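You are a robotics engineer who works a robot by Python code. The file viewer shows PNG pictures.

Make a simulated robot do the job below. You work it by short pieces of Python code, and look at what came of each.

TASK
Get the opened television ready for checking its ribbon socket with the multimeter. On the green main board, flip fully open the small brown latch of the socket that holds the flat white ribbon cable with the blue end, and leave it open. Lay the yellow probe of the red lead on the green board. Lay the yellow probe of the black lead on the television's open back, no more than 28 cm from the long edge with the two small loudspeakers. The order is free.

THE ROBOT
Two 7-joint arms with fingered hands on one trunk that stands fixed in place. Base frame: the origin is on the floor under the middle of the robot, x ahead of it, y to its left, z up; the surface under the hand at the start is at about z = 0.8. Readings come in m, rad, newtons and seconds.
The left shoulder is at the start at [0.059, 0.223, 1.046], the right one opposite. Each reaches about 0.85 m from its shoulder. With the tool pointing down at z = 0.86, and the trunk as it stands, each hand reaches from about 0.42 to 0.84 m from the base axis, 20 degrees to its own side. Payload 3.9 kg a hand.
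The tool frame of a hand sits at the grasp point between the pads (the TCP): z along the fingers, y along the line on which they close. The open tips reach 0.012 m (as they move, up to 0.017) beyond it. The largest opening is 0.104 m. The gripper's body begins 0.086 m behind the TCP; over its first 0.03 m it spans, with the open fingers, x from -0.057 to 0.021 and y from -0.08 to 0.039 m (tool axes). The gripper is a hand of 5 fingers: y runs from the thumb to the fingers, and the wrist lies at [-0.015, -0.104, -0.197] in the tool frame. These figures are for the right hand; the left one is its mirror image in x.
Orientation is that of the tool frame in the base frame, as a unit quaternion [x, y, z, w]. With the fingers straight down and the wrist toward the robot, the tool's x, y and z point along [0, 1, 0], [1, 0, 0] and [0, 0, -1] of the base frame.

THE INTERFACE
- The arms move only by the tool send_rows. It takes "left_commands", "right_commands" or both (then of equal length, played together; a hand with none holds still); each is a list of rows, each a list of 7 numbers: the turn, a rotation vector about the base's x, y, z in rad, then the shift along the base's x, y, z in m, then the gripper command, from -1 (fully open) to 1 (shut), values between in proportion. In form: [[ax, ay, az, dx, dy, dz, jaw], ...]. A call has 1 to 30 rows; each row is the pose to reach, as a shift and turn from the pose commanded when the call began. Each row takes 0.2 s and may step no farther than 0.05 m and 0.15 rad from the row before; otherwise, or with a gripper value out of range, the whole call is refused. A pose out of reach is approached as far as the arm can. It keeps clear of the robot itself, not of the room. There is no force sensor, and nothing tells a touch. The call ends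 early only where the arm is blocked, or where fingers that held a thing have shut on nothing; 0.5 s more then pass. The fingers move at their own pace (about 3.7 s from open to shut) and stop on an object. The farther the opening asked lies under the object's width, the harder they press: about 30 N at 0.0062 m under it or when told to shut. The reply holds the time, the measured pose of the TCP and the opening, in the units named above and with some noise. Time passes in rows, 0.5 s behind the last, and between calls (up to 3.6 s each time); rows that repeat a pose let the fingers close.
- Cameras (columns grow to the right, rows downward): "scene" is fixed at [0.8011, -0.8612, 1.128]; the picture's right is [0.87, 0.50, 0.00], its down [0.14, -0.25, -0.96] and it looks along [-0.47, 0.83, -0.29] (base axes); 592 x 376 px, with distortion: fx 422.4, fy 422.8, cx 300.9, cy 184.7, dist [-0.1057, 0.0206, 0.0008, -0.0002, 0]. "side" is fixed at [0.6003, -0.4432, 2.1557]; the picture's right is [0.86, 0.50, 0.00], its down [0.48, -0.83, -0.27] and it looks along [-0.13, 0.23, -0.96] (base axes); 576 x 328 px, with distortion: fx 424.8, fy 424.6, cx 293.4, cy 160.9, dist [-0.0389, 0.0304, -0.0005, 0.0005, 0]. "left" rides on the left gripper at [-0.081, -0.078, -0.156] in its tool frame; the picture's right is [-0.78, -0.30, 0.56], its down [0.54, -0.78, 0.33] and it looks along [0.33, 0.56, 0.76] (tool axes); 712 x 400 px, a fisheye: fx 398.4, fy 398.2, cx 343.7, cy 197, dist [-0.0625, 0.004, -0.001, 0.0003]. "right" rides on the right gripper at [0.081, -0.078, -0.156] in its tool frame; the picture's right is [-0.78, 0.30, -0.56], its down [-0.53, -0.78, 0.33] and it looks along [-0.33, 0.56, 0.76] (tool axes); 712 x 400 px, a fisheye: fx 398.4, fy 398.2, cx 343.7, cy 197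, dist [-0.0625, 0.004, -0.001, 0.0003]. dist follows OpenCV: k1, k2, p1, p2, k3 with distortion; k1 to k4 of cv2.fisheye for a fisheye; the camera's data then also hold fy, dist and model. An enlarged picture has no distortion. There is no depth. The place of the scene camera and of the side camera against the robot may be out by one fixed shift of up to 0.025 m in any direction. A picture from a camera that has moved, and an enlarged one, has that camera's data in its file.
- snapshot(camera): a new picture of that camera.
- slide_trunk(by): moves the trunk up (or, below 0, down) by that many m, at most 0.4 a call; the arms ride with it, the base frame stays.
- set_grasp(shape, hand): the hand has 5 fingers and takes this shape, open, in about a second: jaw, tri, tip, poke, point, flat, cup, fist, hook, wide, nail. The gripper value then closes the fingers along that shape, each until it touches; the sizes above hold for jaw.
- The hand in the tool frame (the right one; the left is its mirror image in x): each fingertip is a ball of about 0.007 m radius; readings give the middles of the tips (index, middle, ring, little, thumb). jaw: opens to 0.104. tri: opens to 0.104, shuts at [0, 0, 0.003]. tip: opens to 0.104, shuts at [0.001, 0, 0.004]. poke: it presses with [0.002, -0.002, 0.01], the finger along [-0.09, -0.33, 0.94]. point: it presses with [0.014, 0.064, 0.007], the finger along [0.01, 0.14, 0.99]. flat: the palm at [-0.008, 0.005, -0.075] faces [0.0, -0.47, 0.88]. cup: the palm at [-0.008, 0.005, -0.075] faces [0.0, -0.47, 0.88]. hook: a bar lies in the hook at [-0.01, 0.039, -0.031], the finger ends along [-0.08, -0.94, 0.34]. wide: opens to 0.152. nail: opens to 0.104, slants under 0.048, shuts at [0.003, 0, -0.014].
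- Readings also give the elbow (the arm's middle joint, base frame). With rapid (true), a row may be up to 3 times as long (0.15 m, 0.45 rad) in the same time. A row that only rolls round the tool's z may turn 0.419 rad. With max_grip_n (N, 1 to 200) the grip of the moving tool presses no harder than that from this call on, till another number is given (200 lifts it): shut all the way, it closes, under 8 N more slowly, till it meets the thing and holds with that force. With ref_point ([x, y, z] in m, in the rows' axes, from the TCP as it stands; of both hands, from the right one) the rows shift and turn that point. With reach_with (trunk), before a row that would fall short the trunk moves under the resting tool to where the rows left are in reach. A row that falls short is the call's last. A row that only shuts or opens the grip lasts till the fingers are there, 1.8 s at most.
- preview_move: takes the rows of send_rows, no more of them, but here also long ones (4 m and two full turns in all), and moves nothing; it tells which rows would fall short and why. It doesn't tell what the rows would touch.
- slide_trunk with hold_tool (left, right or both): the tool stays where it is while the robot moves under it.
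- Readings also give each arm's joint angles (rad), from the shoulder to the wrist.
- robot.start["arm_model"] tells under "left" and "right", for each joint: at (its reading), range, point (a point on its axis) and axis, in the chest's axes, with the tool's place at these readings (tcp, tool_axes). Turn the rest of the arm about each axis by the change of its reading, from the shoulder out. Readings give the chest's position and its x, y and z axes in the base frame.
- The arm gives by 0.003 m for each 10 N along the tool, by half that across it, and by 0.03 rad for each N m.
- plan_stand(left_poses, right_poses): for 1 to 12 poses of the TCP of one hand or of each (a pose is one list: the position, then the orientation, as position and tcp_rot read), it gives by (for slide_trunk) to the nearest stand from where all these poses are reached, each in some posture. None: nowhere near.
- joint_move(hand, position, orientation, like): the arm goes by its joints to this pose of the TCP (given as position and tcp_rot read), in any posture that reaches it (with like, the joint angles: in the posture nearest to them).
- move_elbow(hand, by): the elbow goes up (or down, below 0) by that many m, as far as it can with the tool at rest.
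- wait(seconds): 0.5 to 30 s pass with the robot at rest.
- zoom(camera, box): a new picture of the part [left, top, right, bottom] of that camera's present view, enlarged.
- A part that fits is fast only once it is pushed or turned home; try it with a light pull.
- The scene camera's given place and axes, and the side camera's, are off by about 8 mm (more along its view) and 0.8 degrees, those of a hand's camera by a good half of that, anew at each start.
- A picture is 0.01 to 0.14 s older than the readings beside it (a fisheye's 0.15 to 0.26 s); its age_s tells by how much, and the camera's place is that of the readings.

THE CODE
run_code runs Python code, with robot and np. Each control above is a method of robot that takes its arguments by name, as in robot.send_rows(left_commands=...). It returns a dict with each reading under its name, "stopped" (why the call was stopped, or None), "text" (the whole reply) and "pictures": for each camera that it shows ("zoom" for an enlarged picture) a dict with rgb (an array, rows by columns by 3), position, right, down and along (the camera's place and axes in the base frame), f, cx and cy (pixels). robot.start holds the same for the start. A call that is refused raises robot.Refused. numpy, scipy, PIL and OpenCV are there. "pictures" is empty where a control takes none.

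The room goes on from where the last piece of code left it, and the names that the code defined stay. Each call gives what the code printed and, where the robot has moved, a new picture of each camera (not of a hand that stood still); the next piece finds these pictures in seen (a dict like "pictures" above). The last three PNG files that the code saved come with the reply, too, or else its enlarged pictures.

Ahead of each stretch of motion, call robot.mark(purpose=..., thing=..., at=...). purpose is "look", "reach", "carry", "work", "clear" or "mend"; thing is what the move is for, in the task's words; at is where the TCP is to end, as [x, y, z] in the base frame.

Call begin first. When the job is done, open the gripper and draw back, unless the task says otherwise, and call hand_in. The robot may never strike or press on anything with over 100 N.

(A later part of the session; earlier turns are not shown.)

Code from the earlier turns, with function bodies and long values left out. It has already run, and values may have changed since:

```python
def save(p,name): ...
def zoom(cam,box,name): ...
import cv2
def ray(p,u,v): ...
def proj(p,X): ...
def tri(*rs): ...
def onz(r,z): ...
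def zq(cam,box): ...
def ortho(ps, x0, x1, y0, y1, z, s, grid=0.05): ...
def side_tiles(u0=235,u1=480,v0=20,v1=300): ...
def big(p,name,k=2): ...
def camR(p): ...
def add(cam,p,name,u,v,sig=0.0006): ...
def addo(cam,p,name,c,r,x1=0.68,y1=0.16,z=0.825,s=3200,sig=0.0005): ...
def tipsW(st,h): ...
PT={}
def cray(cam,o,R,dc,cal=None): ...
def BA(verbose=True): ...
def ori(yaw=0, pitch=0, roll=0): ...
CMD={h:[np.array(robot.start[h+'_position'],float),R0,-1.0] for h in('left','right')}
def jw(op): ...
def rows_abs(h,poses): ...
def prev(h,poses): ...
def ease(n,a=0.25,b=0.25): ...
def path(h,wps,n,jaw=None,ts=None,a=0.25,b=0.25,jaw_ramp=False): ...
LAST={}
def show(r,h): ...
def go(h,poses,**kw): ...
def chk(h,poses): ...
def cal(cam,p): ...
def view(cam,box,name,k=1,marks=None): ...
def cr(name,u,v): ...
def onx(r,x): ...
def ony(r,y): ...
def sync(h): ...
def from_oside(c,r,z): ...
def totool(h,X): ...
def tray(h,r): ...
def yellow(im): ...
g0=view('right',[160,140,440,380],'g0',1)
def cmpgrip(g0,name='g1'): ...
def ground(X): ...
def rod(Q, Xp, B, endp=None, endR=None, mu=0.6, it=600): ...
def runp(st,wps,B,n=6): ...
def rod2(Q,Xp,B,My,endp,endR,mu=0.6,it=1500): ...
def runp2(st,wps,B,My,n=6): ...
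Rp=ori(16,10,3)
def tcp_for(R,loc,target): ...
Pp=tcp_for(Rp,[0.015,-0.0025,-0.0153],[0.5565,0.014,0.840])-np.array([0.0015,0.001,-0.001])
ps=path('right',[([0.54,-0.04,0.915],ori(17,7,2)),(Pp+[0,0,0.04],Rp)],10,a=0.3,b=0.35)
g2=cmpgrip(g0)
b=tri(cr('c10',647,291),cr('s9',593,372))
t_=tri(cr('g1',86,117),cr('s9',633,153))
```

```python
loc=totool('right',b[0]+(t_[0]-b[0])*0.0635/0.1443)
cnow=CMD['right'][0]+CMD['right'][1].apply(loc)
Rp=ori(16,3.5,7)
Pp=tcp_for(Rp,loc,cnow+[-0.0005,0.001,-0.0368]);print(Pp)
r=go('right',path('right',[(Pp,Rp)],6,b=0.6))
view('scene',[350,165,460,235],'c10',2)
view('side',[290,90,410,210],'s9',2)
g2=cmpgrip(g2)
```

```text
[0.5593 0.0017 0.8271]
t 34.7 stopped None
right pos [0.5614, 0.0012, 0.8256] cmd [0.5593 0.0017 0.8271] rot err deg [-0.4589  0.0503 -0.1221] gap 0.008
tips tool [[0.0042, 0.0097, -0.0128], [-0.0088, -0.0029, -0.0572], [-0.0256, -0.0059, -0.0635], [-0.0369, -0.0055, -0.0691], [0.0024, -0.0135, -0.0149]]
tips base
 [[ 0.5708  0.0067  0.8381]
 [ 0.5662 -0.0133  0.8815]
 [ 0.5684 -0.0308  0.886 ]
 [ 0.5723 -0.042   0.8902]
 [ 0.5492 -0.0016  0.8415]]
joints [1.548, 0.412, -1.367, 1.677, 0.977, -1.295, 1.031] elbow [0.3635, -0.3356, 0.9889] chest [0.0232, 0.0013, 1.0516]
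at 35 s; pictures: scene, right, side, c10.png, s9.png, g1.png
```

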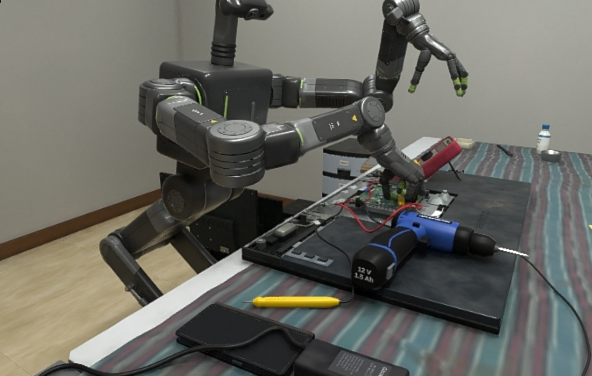

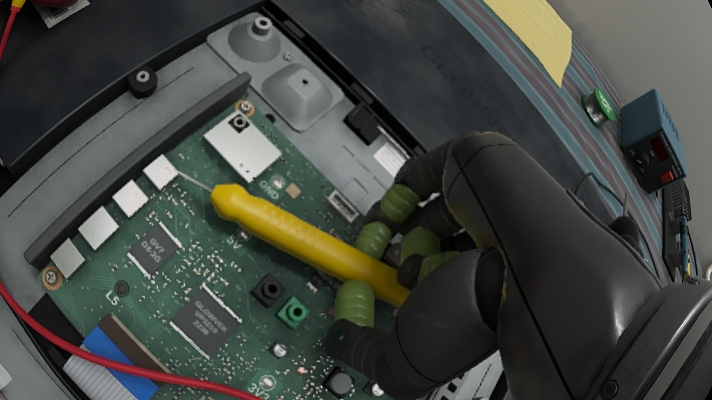

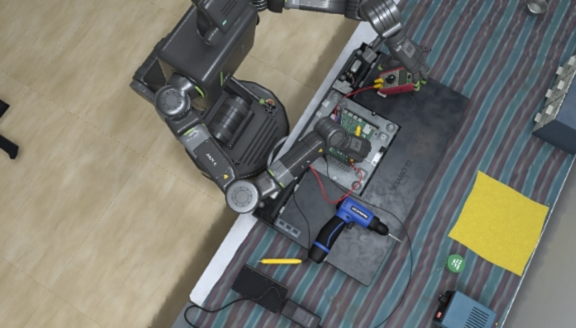

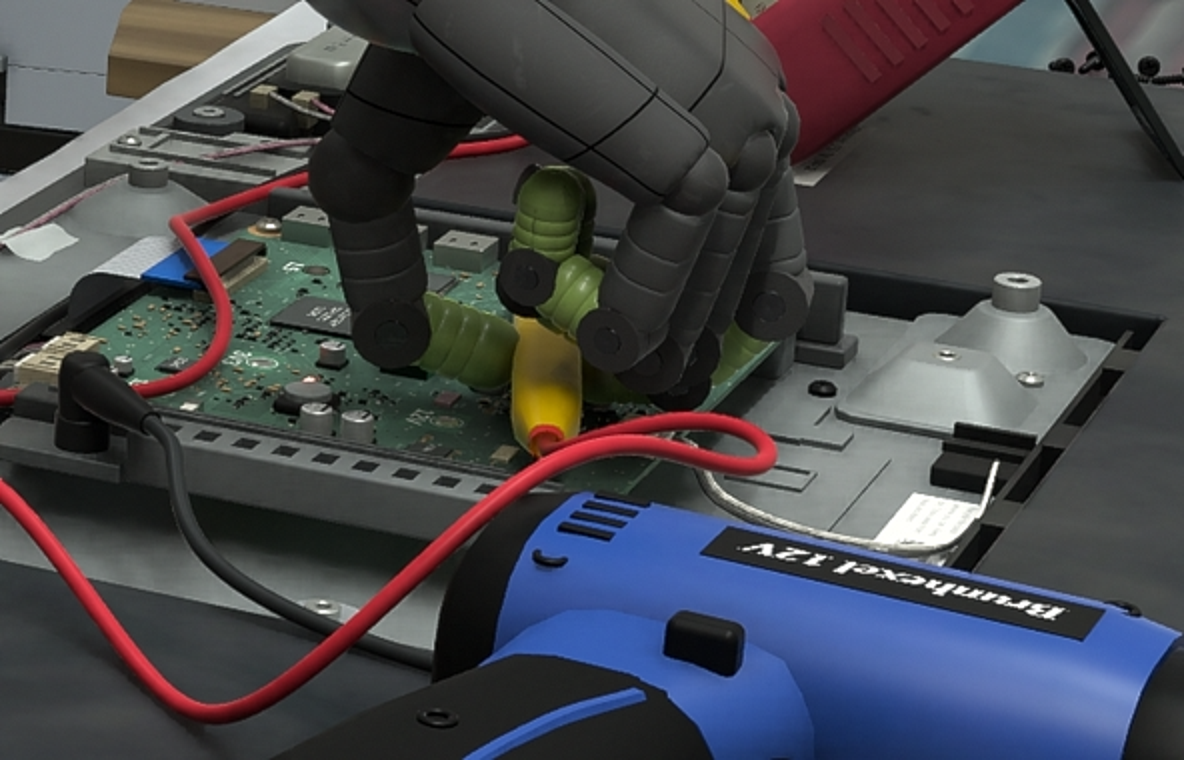

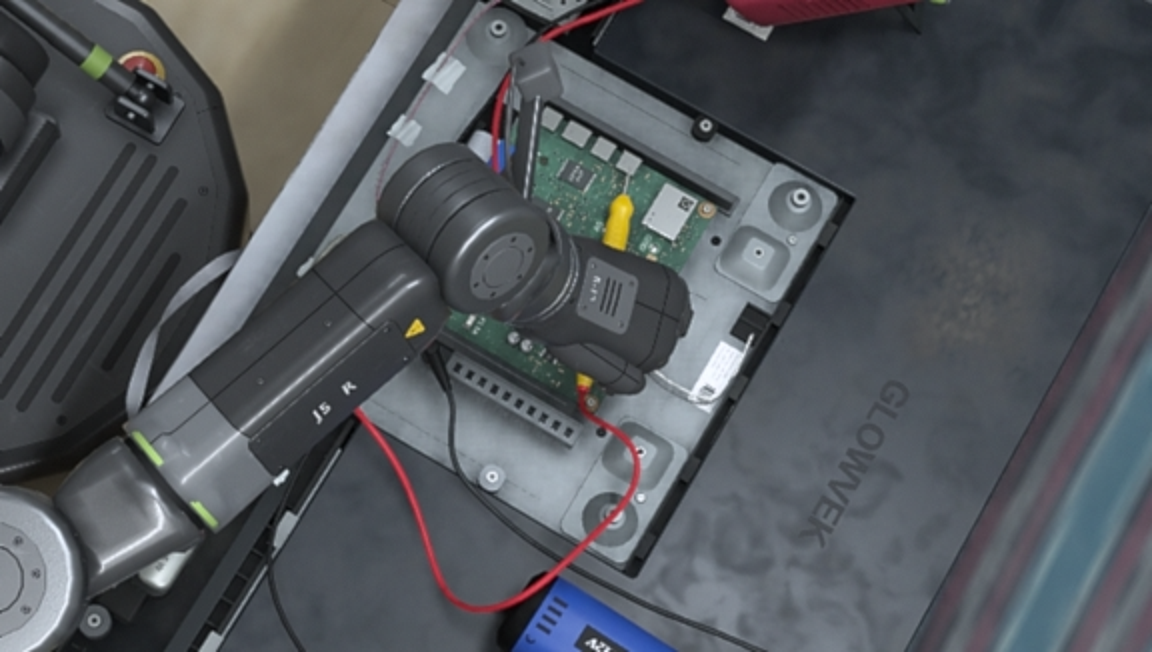

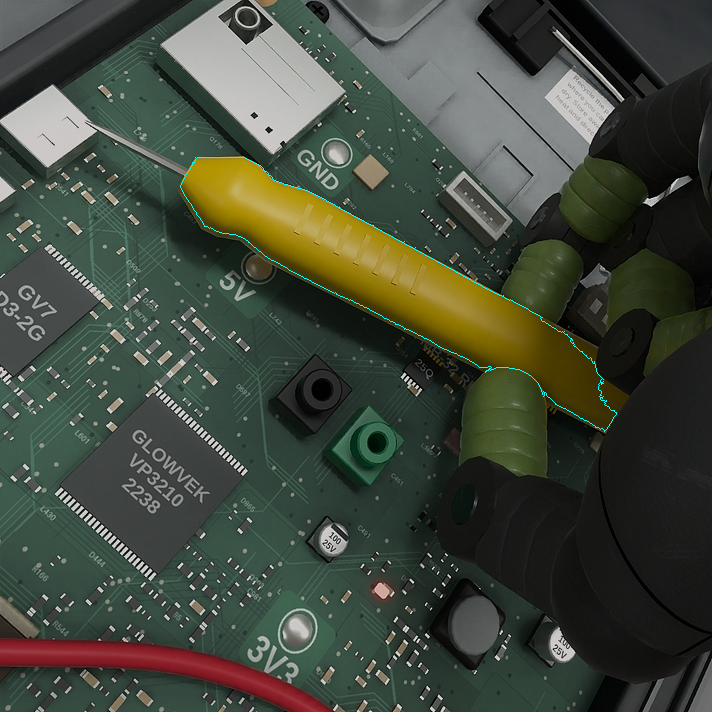

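```python
robot.mark(purpose='clear',thing='yellow probe of the red lead',at=[0.56,0.0,0.88])
c=CMD['right']
r=go('right',[(c[0].copy(),c[1],jw(0.025))])
view('scene',[350,165,460,235],'c10',2)
view('side',[290,90,410,210],'s9',2)
g3=cmpgrip(g2)
```

```text
t 36.3 stopped None
right pos [0.5612, 0.0014, 0.8258] cmd [0.5593 0.0017 0.8271] rot err deg [-0.3209  0.2326 -0.1193] gap 0.0242
tips tool [[0.0021, 0.0192, -0.0124], [-0.0093, -0.004, -0.0475], [-0.0249, -0.0059, -0.0581], [-0.0363, -0.0088, -0.0625], [0.0036, -0.0209, -0.0149]]
tips base
 [[ 0.5803  0.0075  0.8371]
 [ 0.5644 -0.0131  0.872 ]
 [ 0.5677 -0.0296  0.8808]
 [ 0.5683 -0.0417  0.8841]
 [ 0.5416 -0.0023  0.8424]]
joints [1.548, 0.412, -1.367, 1.677, 0.977, -1.295, 1.03] elbow [0.3635, -0.3356, 0.9889] chest [0.0231, 0.0013, 1.0516]
at 36 s; pictures: scene, right, side, c10.png, s9.png, g1.png
```

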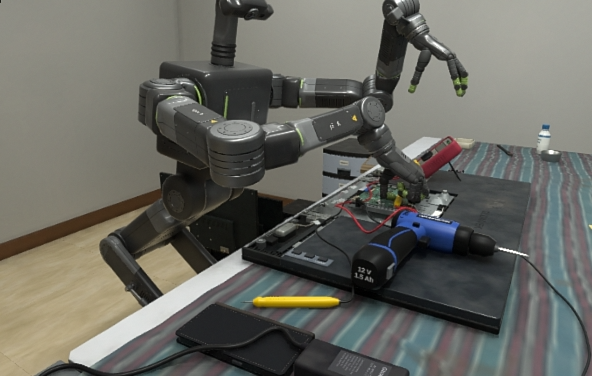

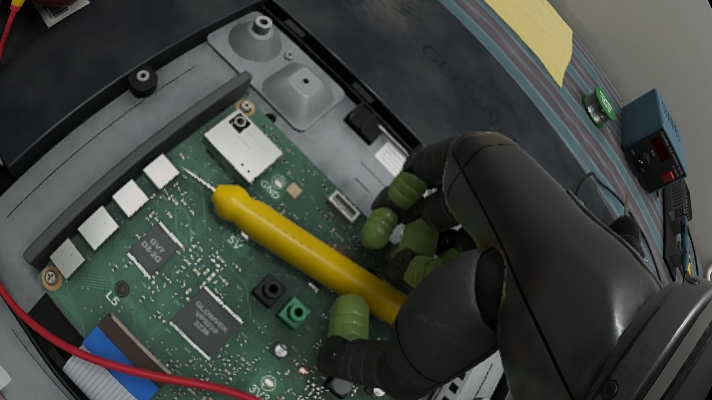

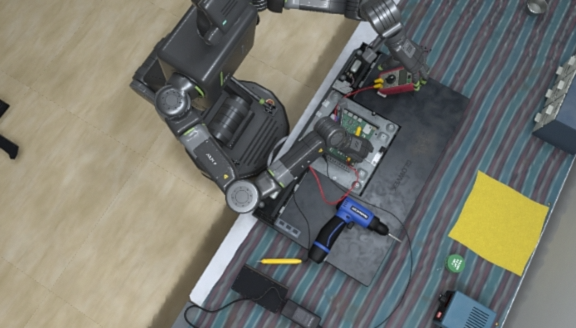

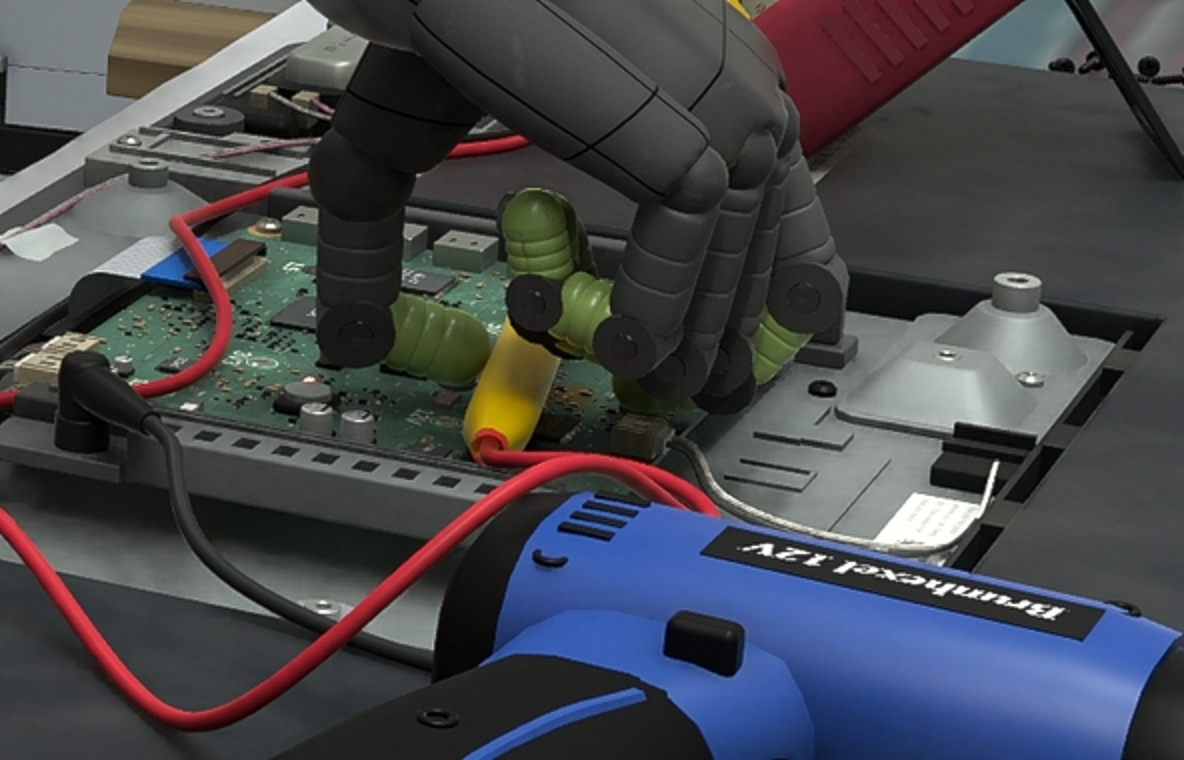

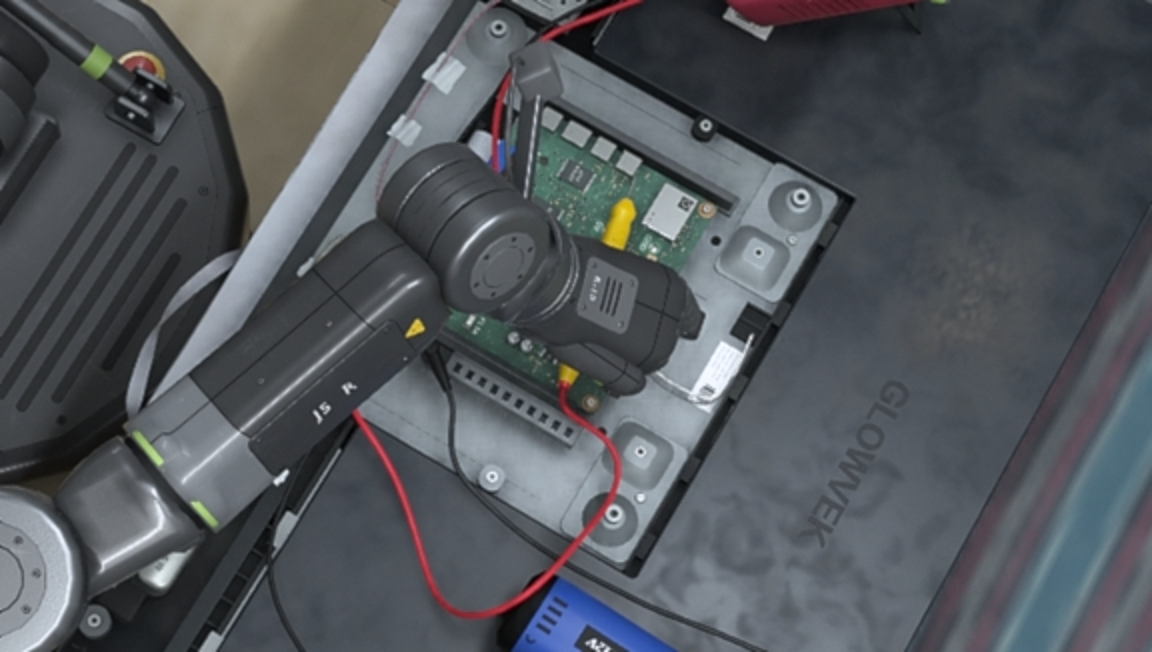

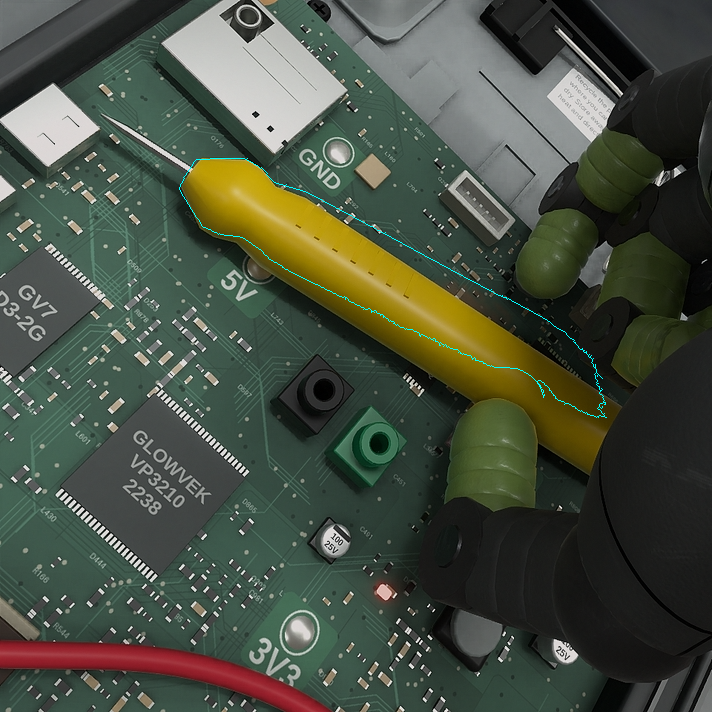

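```python
c=CMD['right'];P=c[0].copy()
ps=[(P+d,c[1],jw(0.028)) for d in ([-0.001,-0.0005,0.002],[-0.002,-0.001,0.005],[-0.003,-0.0015,0.009],[-0.004,-0.002,0.014],[-0.005,-0.003,0.022],[-0.006,-0.006,0.034],[-0.007,-0.012,0.046],[-0.008,-0.018,0.054])]
r=go('right',ps)
view('scene',[350,165,460,235],'c10',2)
view('side',[290,90,410,210],'s9',2)
view('right',[100,80,420,400],'r5',1);
```

```text
t 38.5 stopped None
right pos [0.554, -0.0174, 0.8799] cmd [ 0.5513 -0.0163  0.8811] rot err deg [-0.3209  0.2326 -0.1193] gap 0.0269
tips tool [[0.0022, 0.0219, -0.0132], [-0.0094, -0.0035, -0.047], [-0.0248, -0.0064, -0.0549], [-0.0366, -0.0079, -0.062], [0.0033, -0.0217, -0.0151]]
tips base
 [[ 0.5757 -0.0106  0.8918]
 [ 0.5576 -0.0318  0.9256]
 [ 0.5597 -0.0481  0.9318]
 [ 0.562  -0.0605  0.9376]
 [ 0.5337 -0.0216  0.8967]]
joints [1.621, 0.461, -1.295, 1.733, 1.072, -1.386, 1.004] elbow [0.3595, -0.3514, 1.0125] chest [0.0232, 0.0012, 1.0516]
at 38 s; pictures: scene, right, side, c10.png, s9.png, r5.png
```

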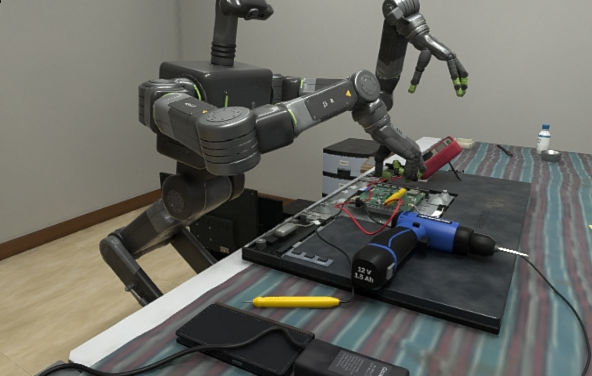

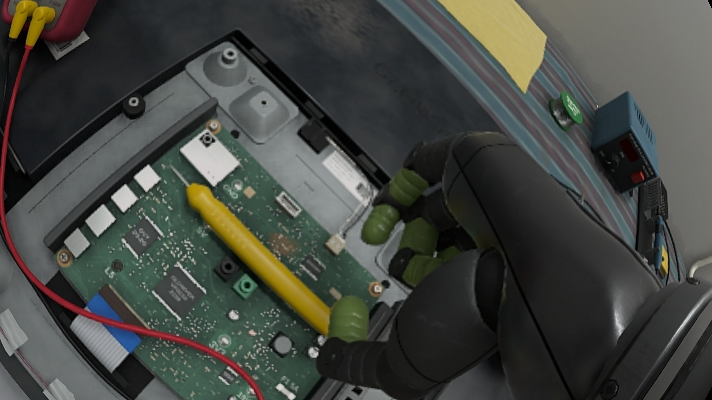

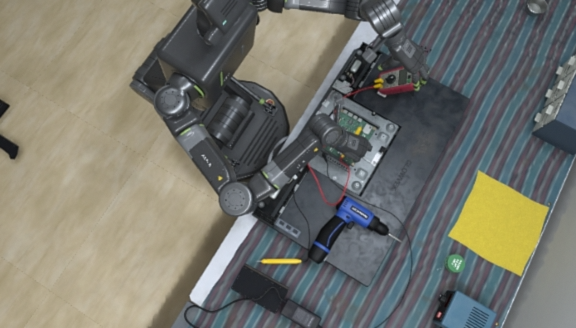

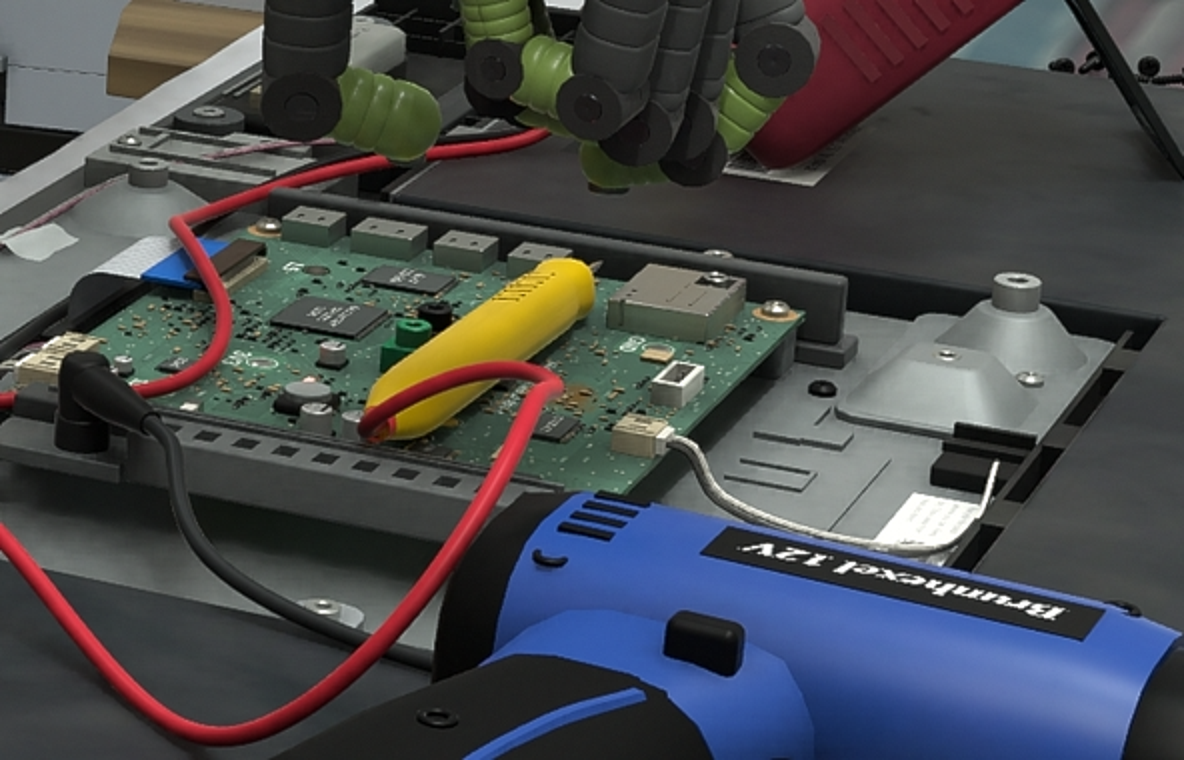

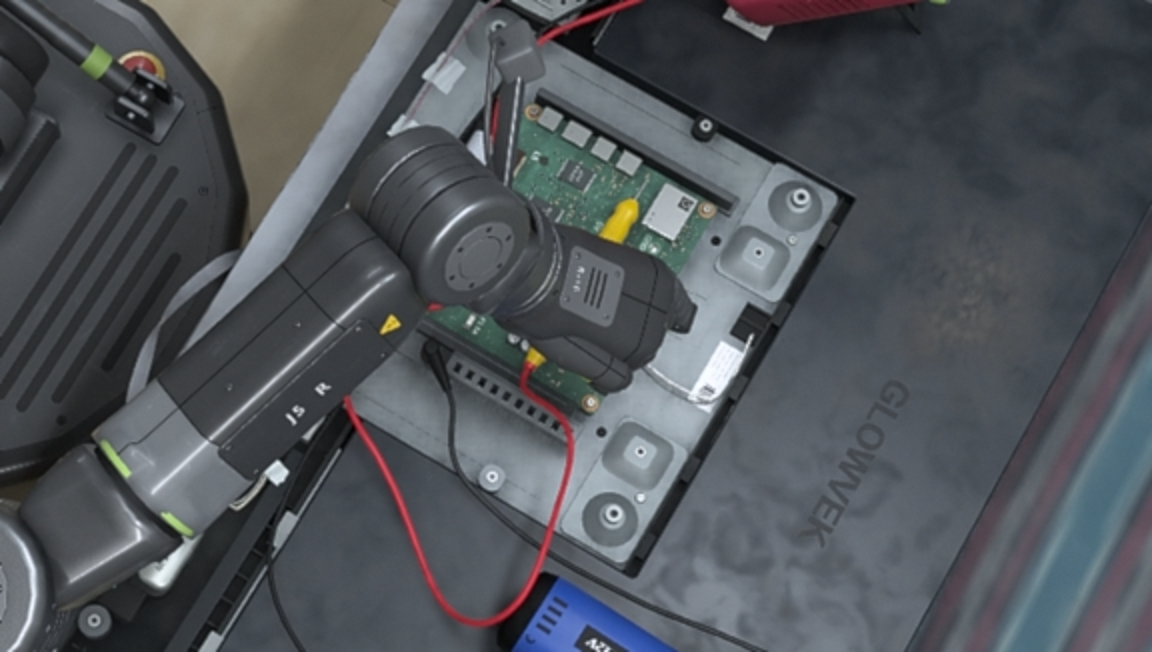

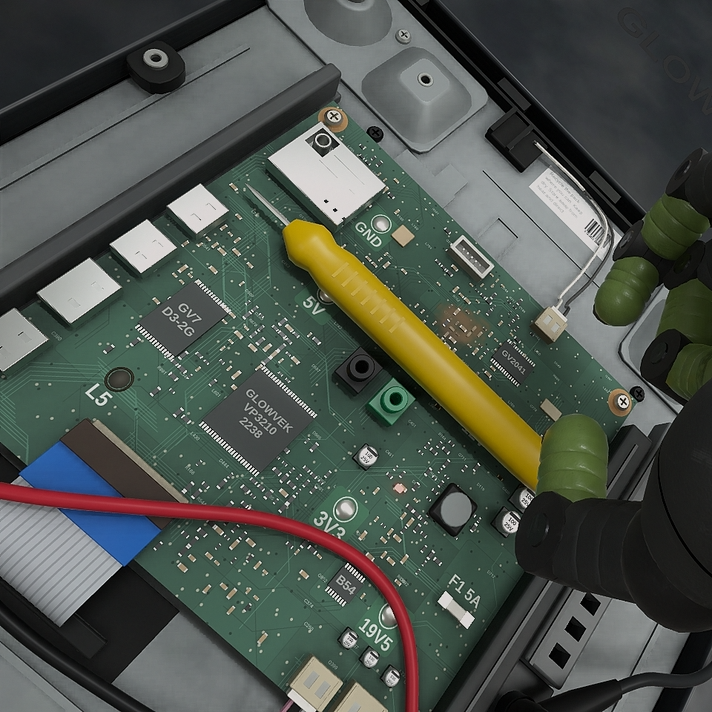

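```python
t=tipsW(LAST,'right');sc=cal('scene',robot.start['pictures']['scene'])
def zat(cam,X,w,name,k=2,marks=None):
    p=cal(cam,robot.snapshot(camera=cam)['pictures'][cam]);u,v=proj(p,X);h=w*(0.62 if cam in('scene','side') else 1)
    H,W=p['rgb'].shape[:2];u=np.clip(u,w/2,W-w/2);v=np.clip(v,h/2,H-h/2)
    return view(cam,[u-w/2,v-h/2,u+w/2,v+h/2],name,k,marks)
q=zat('scene',t[4]+[-0.008,0,0],30,'c16',2,[t[4]]);print(q['f']/np.linalg.norm(t[4]-sc['position'])/1000,'px/mm')
q=zat('scene',t[0],24,'c17',2,[t[0]])
q=zat('right',t[4],80,'r11',1,[t[4]])
```

```text
13.035501341051507 px/mm
at 38 s; pictures: c16.png, c17.png, r11.png
```

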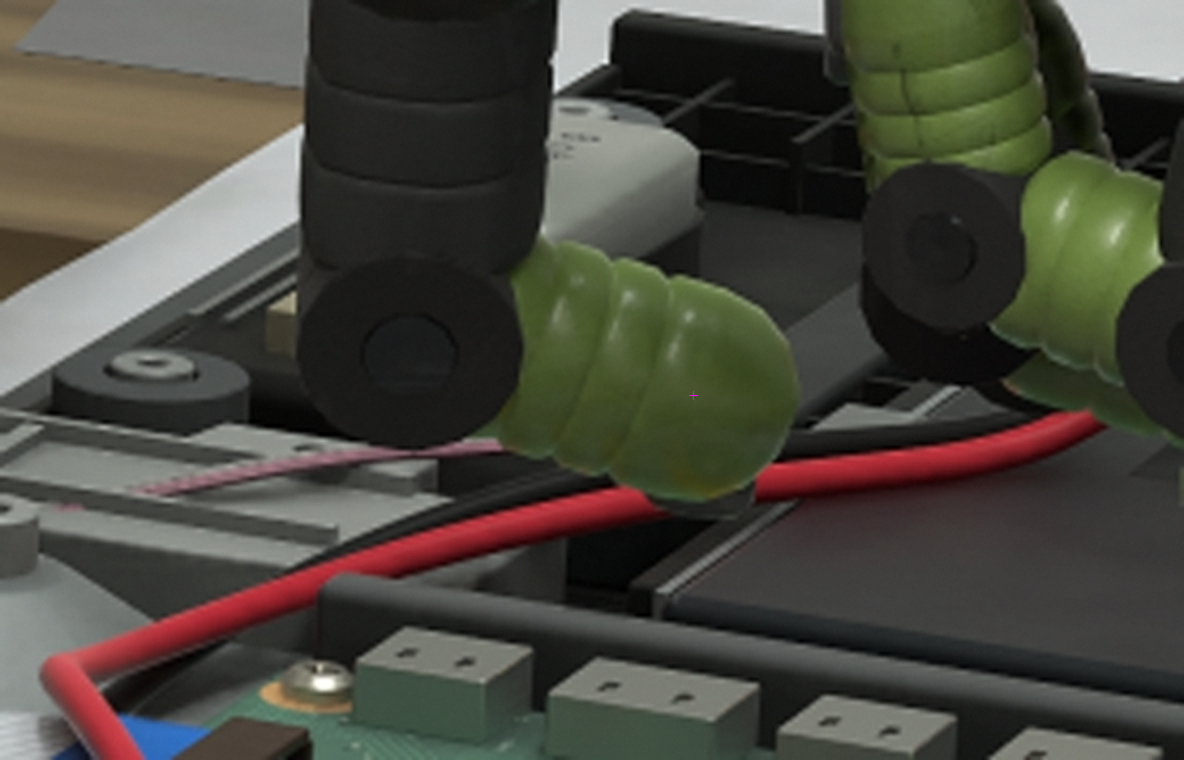

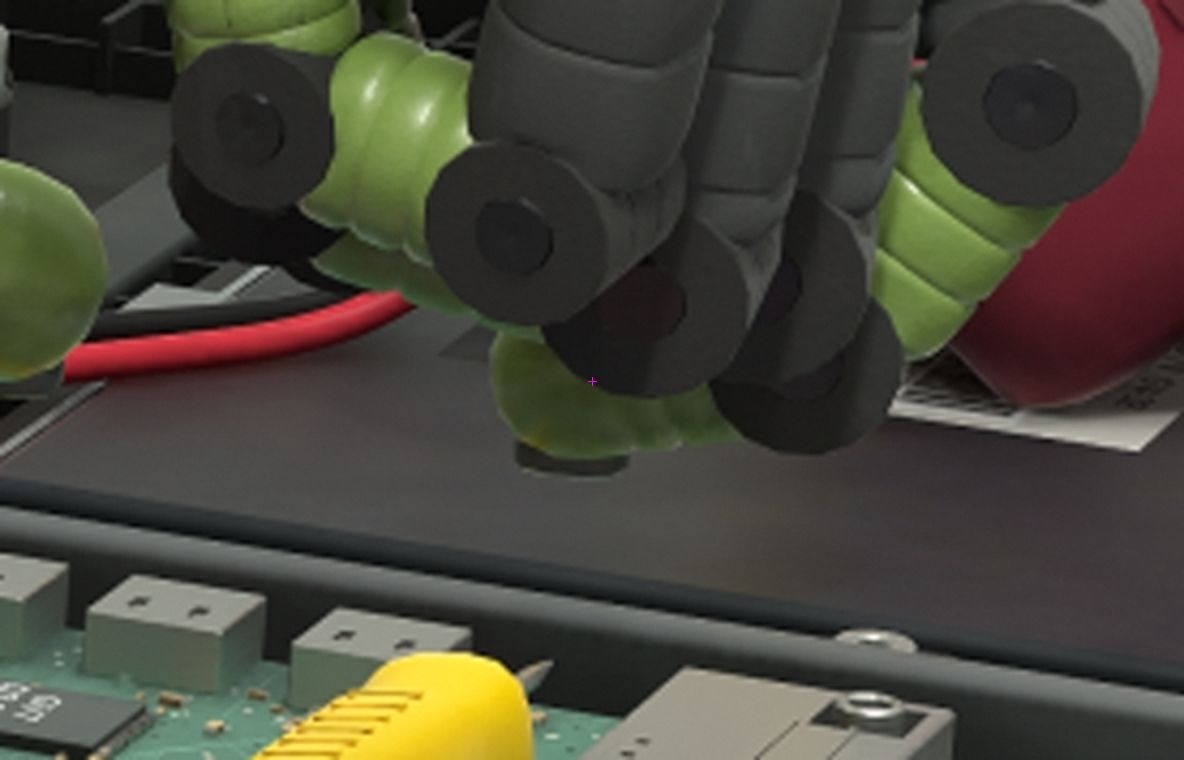

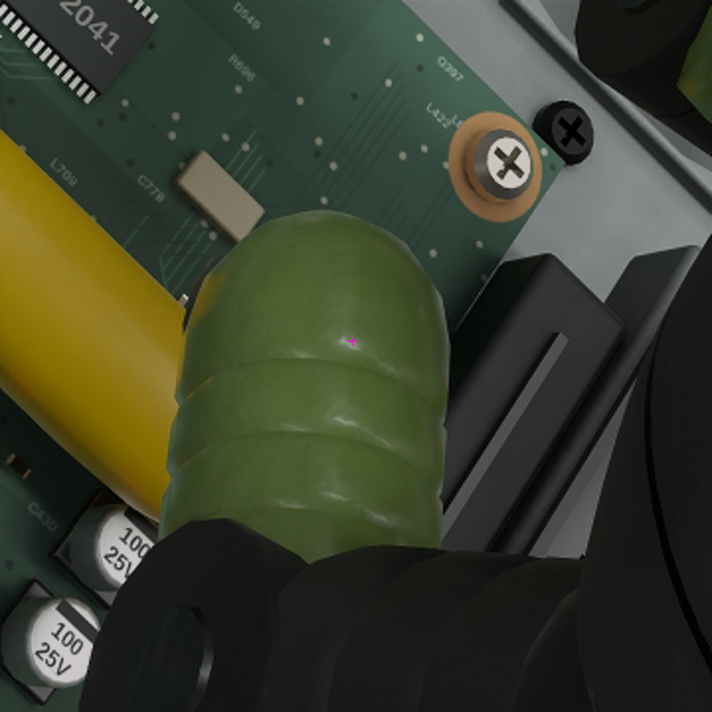

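```python
qa=view('right',[20,230,200,400],'r12',1,[PT[k] for k in('latchNL','latchNR','latchFL','latchFR','blueNR','scrNL')])
qb=view('scene',[352,178,392,206],'c18',2,[PT[k] for k in('latchNL','latchNR','latchFL','latchFR','blueNR','scrNL')])
def redmask(im):
    im=np.asarray(im,float);return (im[...,0]>1.9*im[...,1])&(im[...,0]>1.6*im[...,2])&(im[...,0]>60)
ma=redmask(qa['rgb']);db=cv2.distanceTransform(redmask(qb['rgb']).astype(np.uint8),cv2.DIST_L2,5);cb=cal('scene',qb)
LEAD=[]
for u in range(20,712,30):
    vs=np.nonzero(ma[:,u])[0]
    if len(vs)<5: continue
    v=(vs.min()+vs.max())/2;rr=cr('r12',u,v);best=[]
    for z in np.arange(0.828,0.85,0.0002):
        X=onz(rr,z);a,b=proj(cb,X)
        if 0<=a<db.shape[1] and 0<=b<db.shape[0]: best.append((db[int(b),int(a)],z))
    if best:
        d_,z=max(best);LEAD.append(onz(rr,z));print(u,LEAD[-1],round(d_))
```

```text
80 [0.4488 0.1541 0.828 ] 4
110 [0.4443 0.1299 0.8418] 0
140 [0.4425 0.1183 0.8444] 0
170 [0.4394 0.1169 0.828 ] 1
200 [0.4396 0.1094 0.828 ] 11
230 [0.4407 0.1023 0.8292] 12
260 [0.4422 0.0957 0.8302] 17
290 [0.4441 0.0892 0.8322] 17
320 [0.4462 0.083  0.8342] 16
350 [0.4486 0.077  0.8362] 16
380 [0.4511 0.0715 0.8378] 18
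410 [0.4537 0.0663 0.838 ] 15
440 [0.4566 0.0612 0.8384] 16
470 [0.4596 0.0561 0.8388] 15
500 [0.4627 0.0511 0.8386] 16
530 [0.466  0.0461 0.8382] 16
560 [0.4693 0.0407 0.8382] 17
590 [0.4728 0.0352 0.8378] 18
620 [0.4764 0.0296 0.837 ] 18
650 [0.4799 0.0236 0.836 ] 18
680 [0.4833 0.0168 0.834 ] 18
710 [0.4858 0.0095 0.8364] 20
at 38 s; pictures: r12.png, c18.png
```

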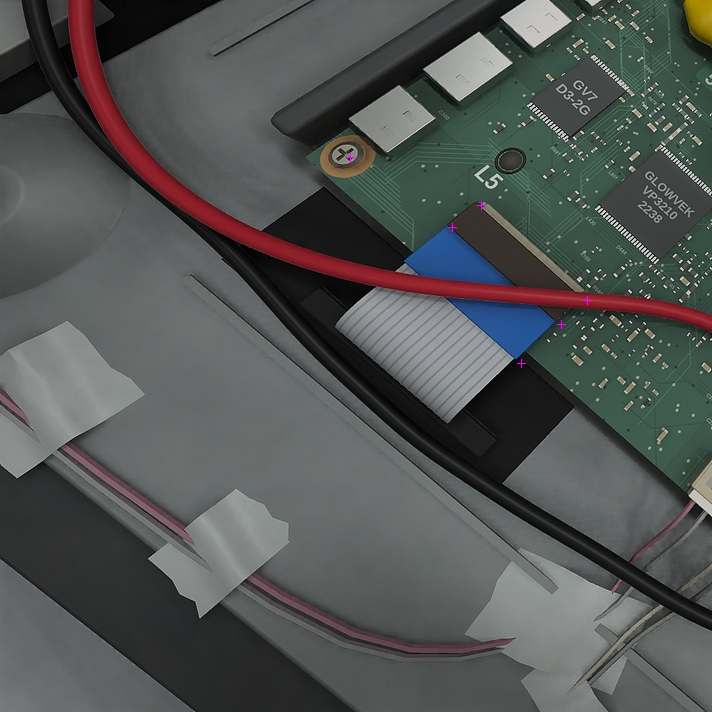

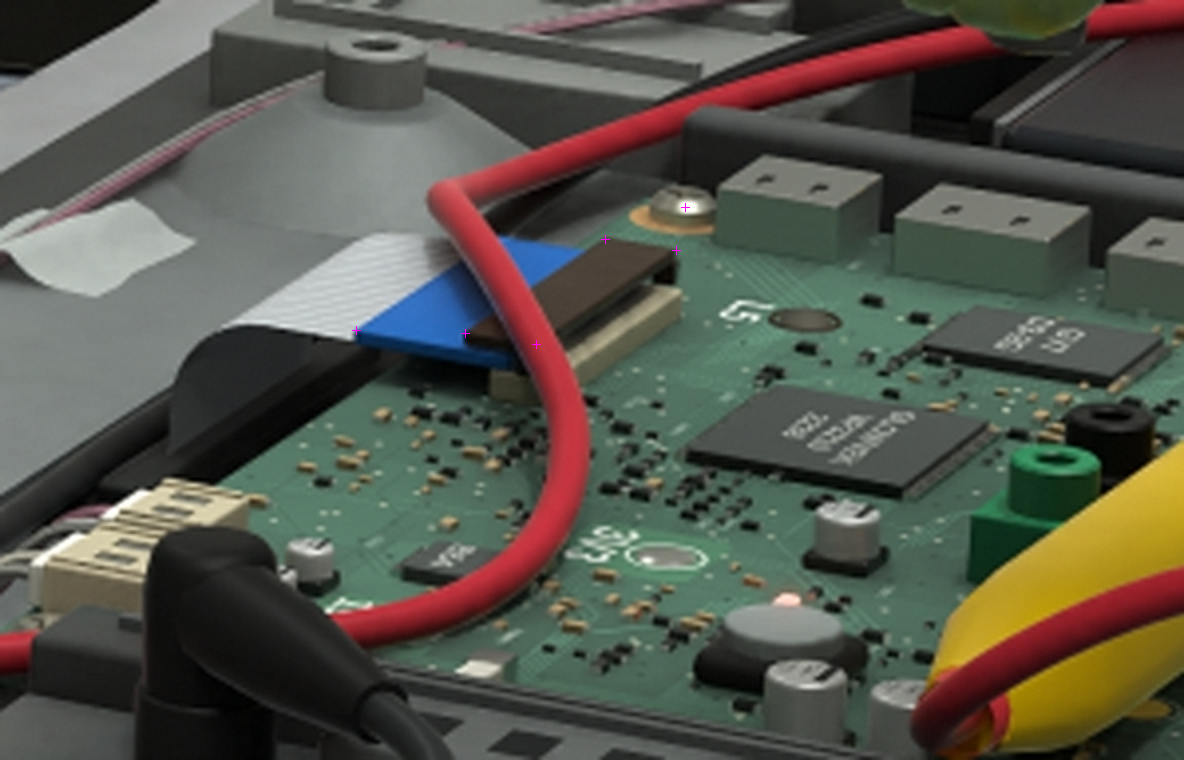

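```python
IDX=np.array([0.002,0.0215,-0.0125])
for yaw in (135,145):
    Rl=ori(yaw,2,0)
    P=tcp_for(Rl,IDX,[0.4595,0.068,0.856]);print(P)
    prev('right',[(P,Rl,jw(0.028)),(P+[0,0,-0.014],Rl,jw(0.028)),(P+[0.015,0,-0.005],Rl,jw(0.028))])
print(robot.preview_move(right_commands=rows_abs('right',[(P,Rl,0)])).keys())
```

```text
[0.4764 0.0539 0.8443]
every row is in reach
right fingertips at the last pose, as now bent (base frame): [[0.475, 0.068, 0.851], [0.501, 0.058, 0.886], [0.514, 0.068, 0.894], [0.523, 0.076, 0.901], [0.506, 0.036, 0.854]]
[0.4786 0.0571 0.8443]
every row is in reach
right fingertips at the last pose, as now bent (base frame): [[0.475, 0.068, 0.851], [0.502, 0.063, 0.886], [0.513, 0.074, 0.894], [0.521, 0.084, 0.901], [0.511, 0.042, 0.854]]
dict_keys(['stopped', 'text', 'every row is in reach', 'right fingertips at the last pose, as now bent (base frame)', 'pictures'])
at 38 s; pictures: scene, side
```

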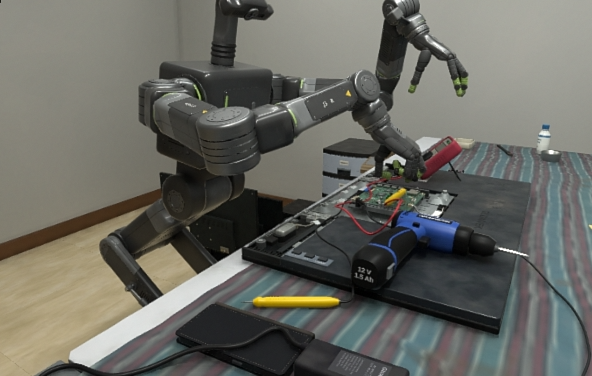

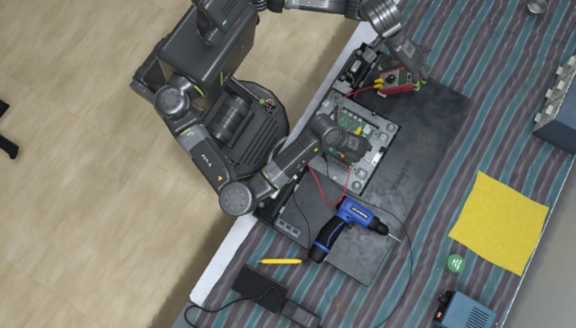

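```python
Rl=ori(137,2,0)
off=np.array([0.002,-0.0005,-0.0013])
P=tcp_for(Rl,IDX,[0.458,0.069,0.857])-off
robot.mark(purpose='reach',thing='small brown latch of the ribbon socket',at=[float(x) for x in P+[0.003,0,-0.014]])
ps=path('right',[([0.49,0.043,0.877],ori(105,2,1.5)),(P,Rl)],18,a=0.15,b=0.22)
chk('right',ps)
r=go('right',ps)
LC=np.array([0.466,0.06,0.84])
def look_latch(w=30):
    t=tipsW(LAST,'right');mk=[t[0],t[4]]+[PT[k] for k in('latchNL','latchNR','latchFL','latchFR')]
    zat('scene',LC+[0,0,0.004],w,'cl',2,mk);zat('right',LC,110,'rl',1,mk)
look_latch(36)
```

```text
max step 0.009793735005643105 0.14459036303821
t 42.3 stopped None
right pos [0.4733, 0.0569, 0.8463] cmd [0.4734 0.056  0.8466] rot err deg [-0.2699 -0.2446  0.1794] gap 0.0269
tips tool [[0.0022, 0.0219, -0.0132], [-0.0094, -0.0035, -0.047], [-0.0248, -0.0064, -0.0549], [-0.0366, -0.0079, -0.062], [0.0033, -0.0217, -0.0151]]
tips base
 [[0.4554 0.0705 0.8586]
 [0.4809 0.0628 0.8934]
 [0.4932 0.0723 0.9014]
 [0.5021 0.0801 0.9086]
 [0.4865 0.0402 0.8623]]
joints [1.536, 0.113, -1.206, 1.211, 1.843, -1.651, -1.276] elbow [0.3806, -0.2437, 0.9845] chest [0.0218, 0.0002, 1.0527]
at 42 s; pictures: scene, right, side, cl.png, rl.png
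```

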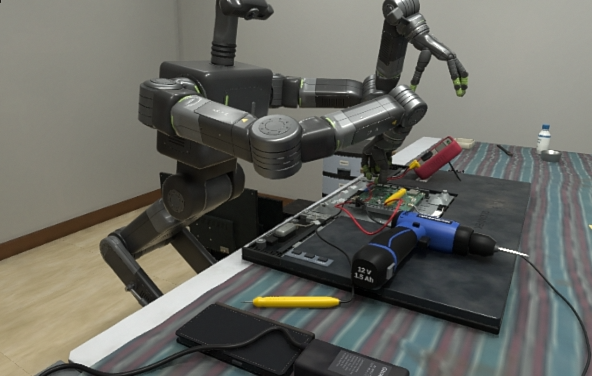

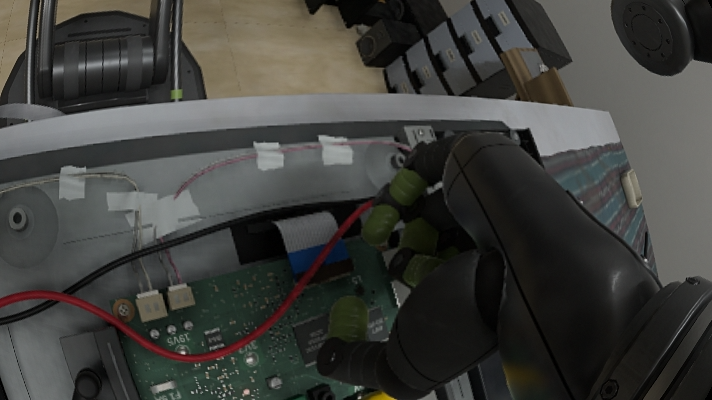

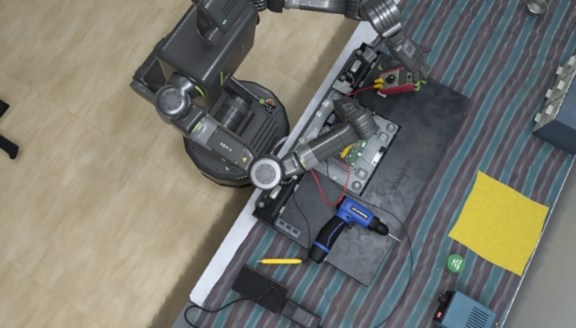

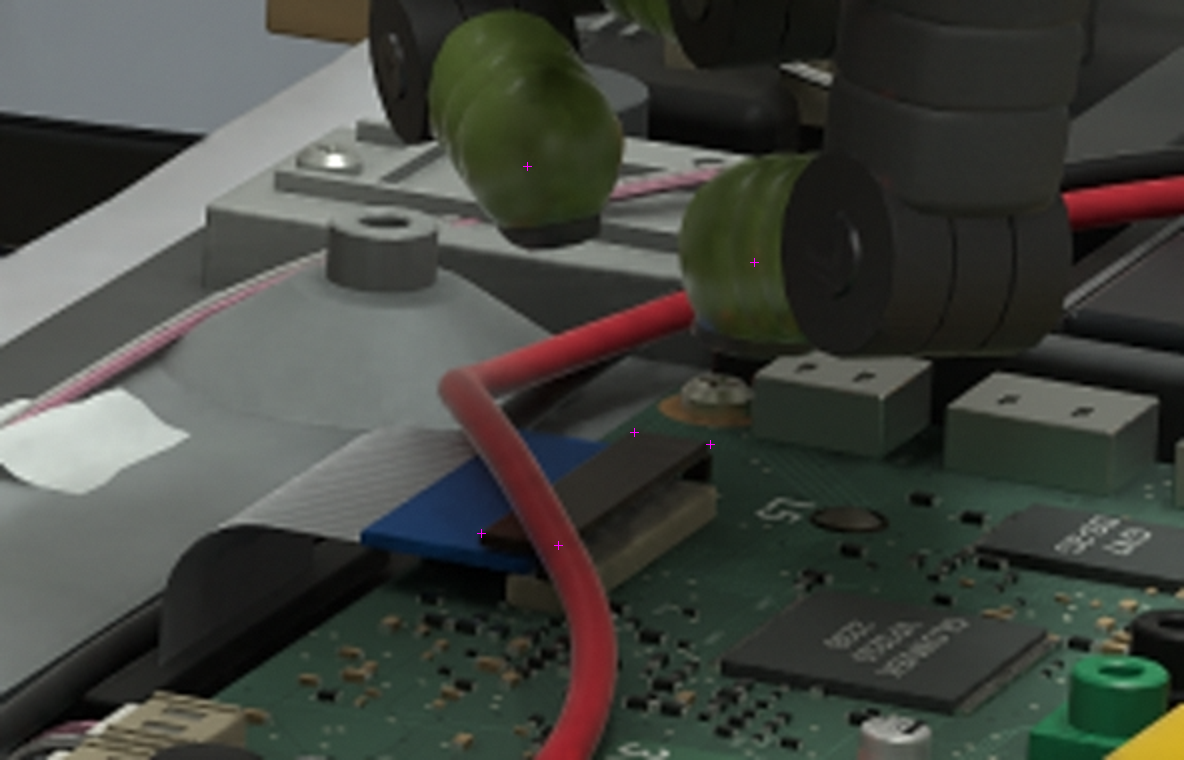

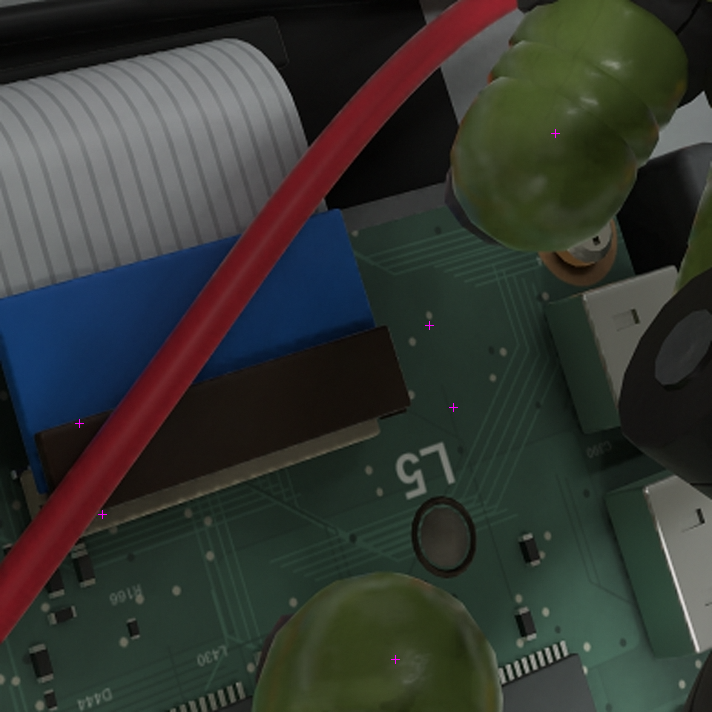

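```python
def reg(name,known):
    A=np.eye(3)*0.02;b=np.zeros(3)
    for X,u,v in known:
        o,d=cr(name,u,v);M=np.eye(3)-np.outer(d,d);A+=M;b+=M@(np.array(X)-o)
    s=np.linalg.solve(A,b);print('shift',s)
    return lambda u,v:(cr(name,u,v)[0]+s,cr(name,u,v)[1])
h=reg('rl',[(PT['latchNL'],387,326),(PT['latchFL'],409,403),(PT['latchNR'],37,434),(PT['scrNL'],594,240)])
L5=tri(h(443,536),cr('cl',849,519));print('L5',L5);L5=L5[0]
bNL=tri(h(341,209),cr('cl',521,431));print('blueNL',bNL)
print('blue side at latch',tri(h(373,327),cr('cl',604,442)))
print('index',tri(h(546,160),cr('cl',540,152)),tipsW(LAST,'right')[0])
print('thumb',tri(h(378,694),cr('cl',775,252)),tipsW(LAST,'right')[4])
print('nail front',tri(h(470,229),cr('cl',553,238)))
print('r',np.linalg.norm(cr('cl',460,152)[1]-cr('cl',622,152)[1])*1.04/2)
```

```text
shift [0.0007 0.0023 0.0024]
L5 (array([0.4844, 0.0735, 0.8308]), [0.00021159409042494296, 0.00021159409042494583])
blueNL (array([0.4559, 0.0701, 0.8352]), [0.00024466518066044014, 0.000244665180660579])
blue side at latch (array([0.4652, 0.0683, 0.8363]), [0.0008130612359354101, 0.0008130612359354168])
index (array([0.4571, 0.0714, 0.8601]), [0.0008797541472764823, 0.0008797541472764263]) [0.4554 0.0705 0.8586]
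thumb (array([0.4886, 0.0409, 0.8635]), [0.0005598132287931996, 0.0005598132287930901]) [0.4865 0.0402 0.8623]
nail front (array([0.4602, 0.0671, 0.8541]), [0.0009279235266307178, 0.0009279235266307827])
r 0.006649823460164532
at 42 s; pictures: none, as the robot has not moved
```

```python
c=CMD['right']
r=go('right',path('right',[(c[0]+[0.001,-0.0003,-0.018],c[1])],5,b=0.6))
look_latch(28)
```

```text
t 43.7 stopped None
right pos [0.4756, 0.056, 0.8288] cmd [0.4744 0.0557 0.8286] rot err deg [-0.1649 -0.1989  0.1802] gap 0.0273
tips tool [[0.0022, 0.0219, -0.0132], [-0.0094, -0.0035, -0.047], [-0.0248, -0.0064, -0.0549], [-0.0366, -0.0079, -0.062], [0.0033, -0.0217, -0.0151]]
tips base
 [[0.4577 0.0696 0.8411]
 [0.4832 0.0618 0.8759]
 [0.4956 0.0713 0.8839]
 [0.5045 0.0791 0.8911]
 [0.4888 0.0392 0.8447]]
joints [1.52, 0.117, -1.237, 1.201, 1.84, -1.621, -1.304] elbow [0.3812, -0.2424, 0.9804] chest [0.0217, 0.0001, 1.0523]
at 44 s; pictures: scene, right, side, cl.png, rl.png
```

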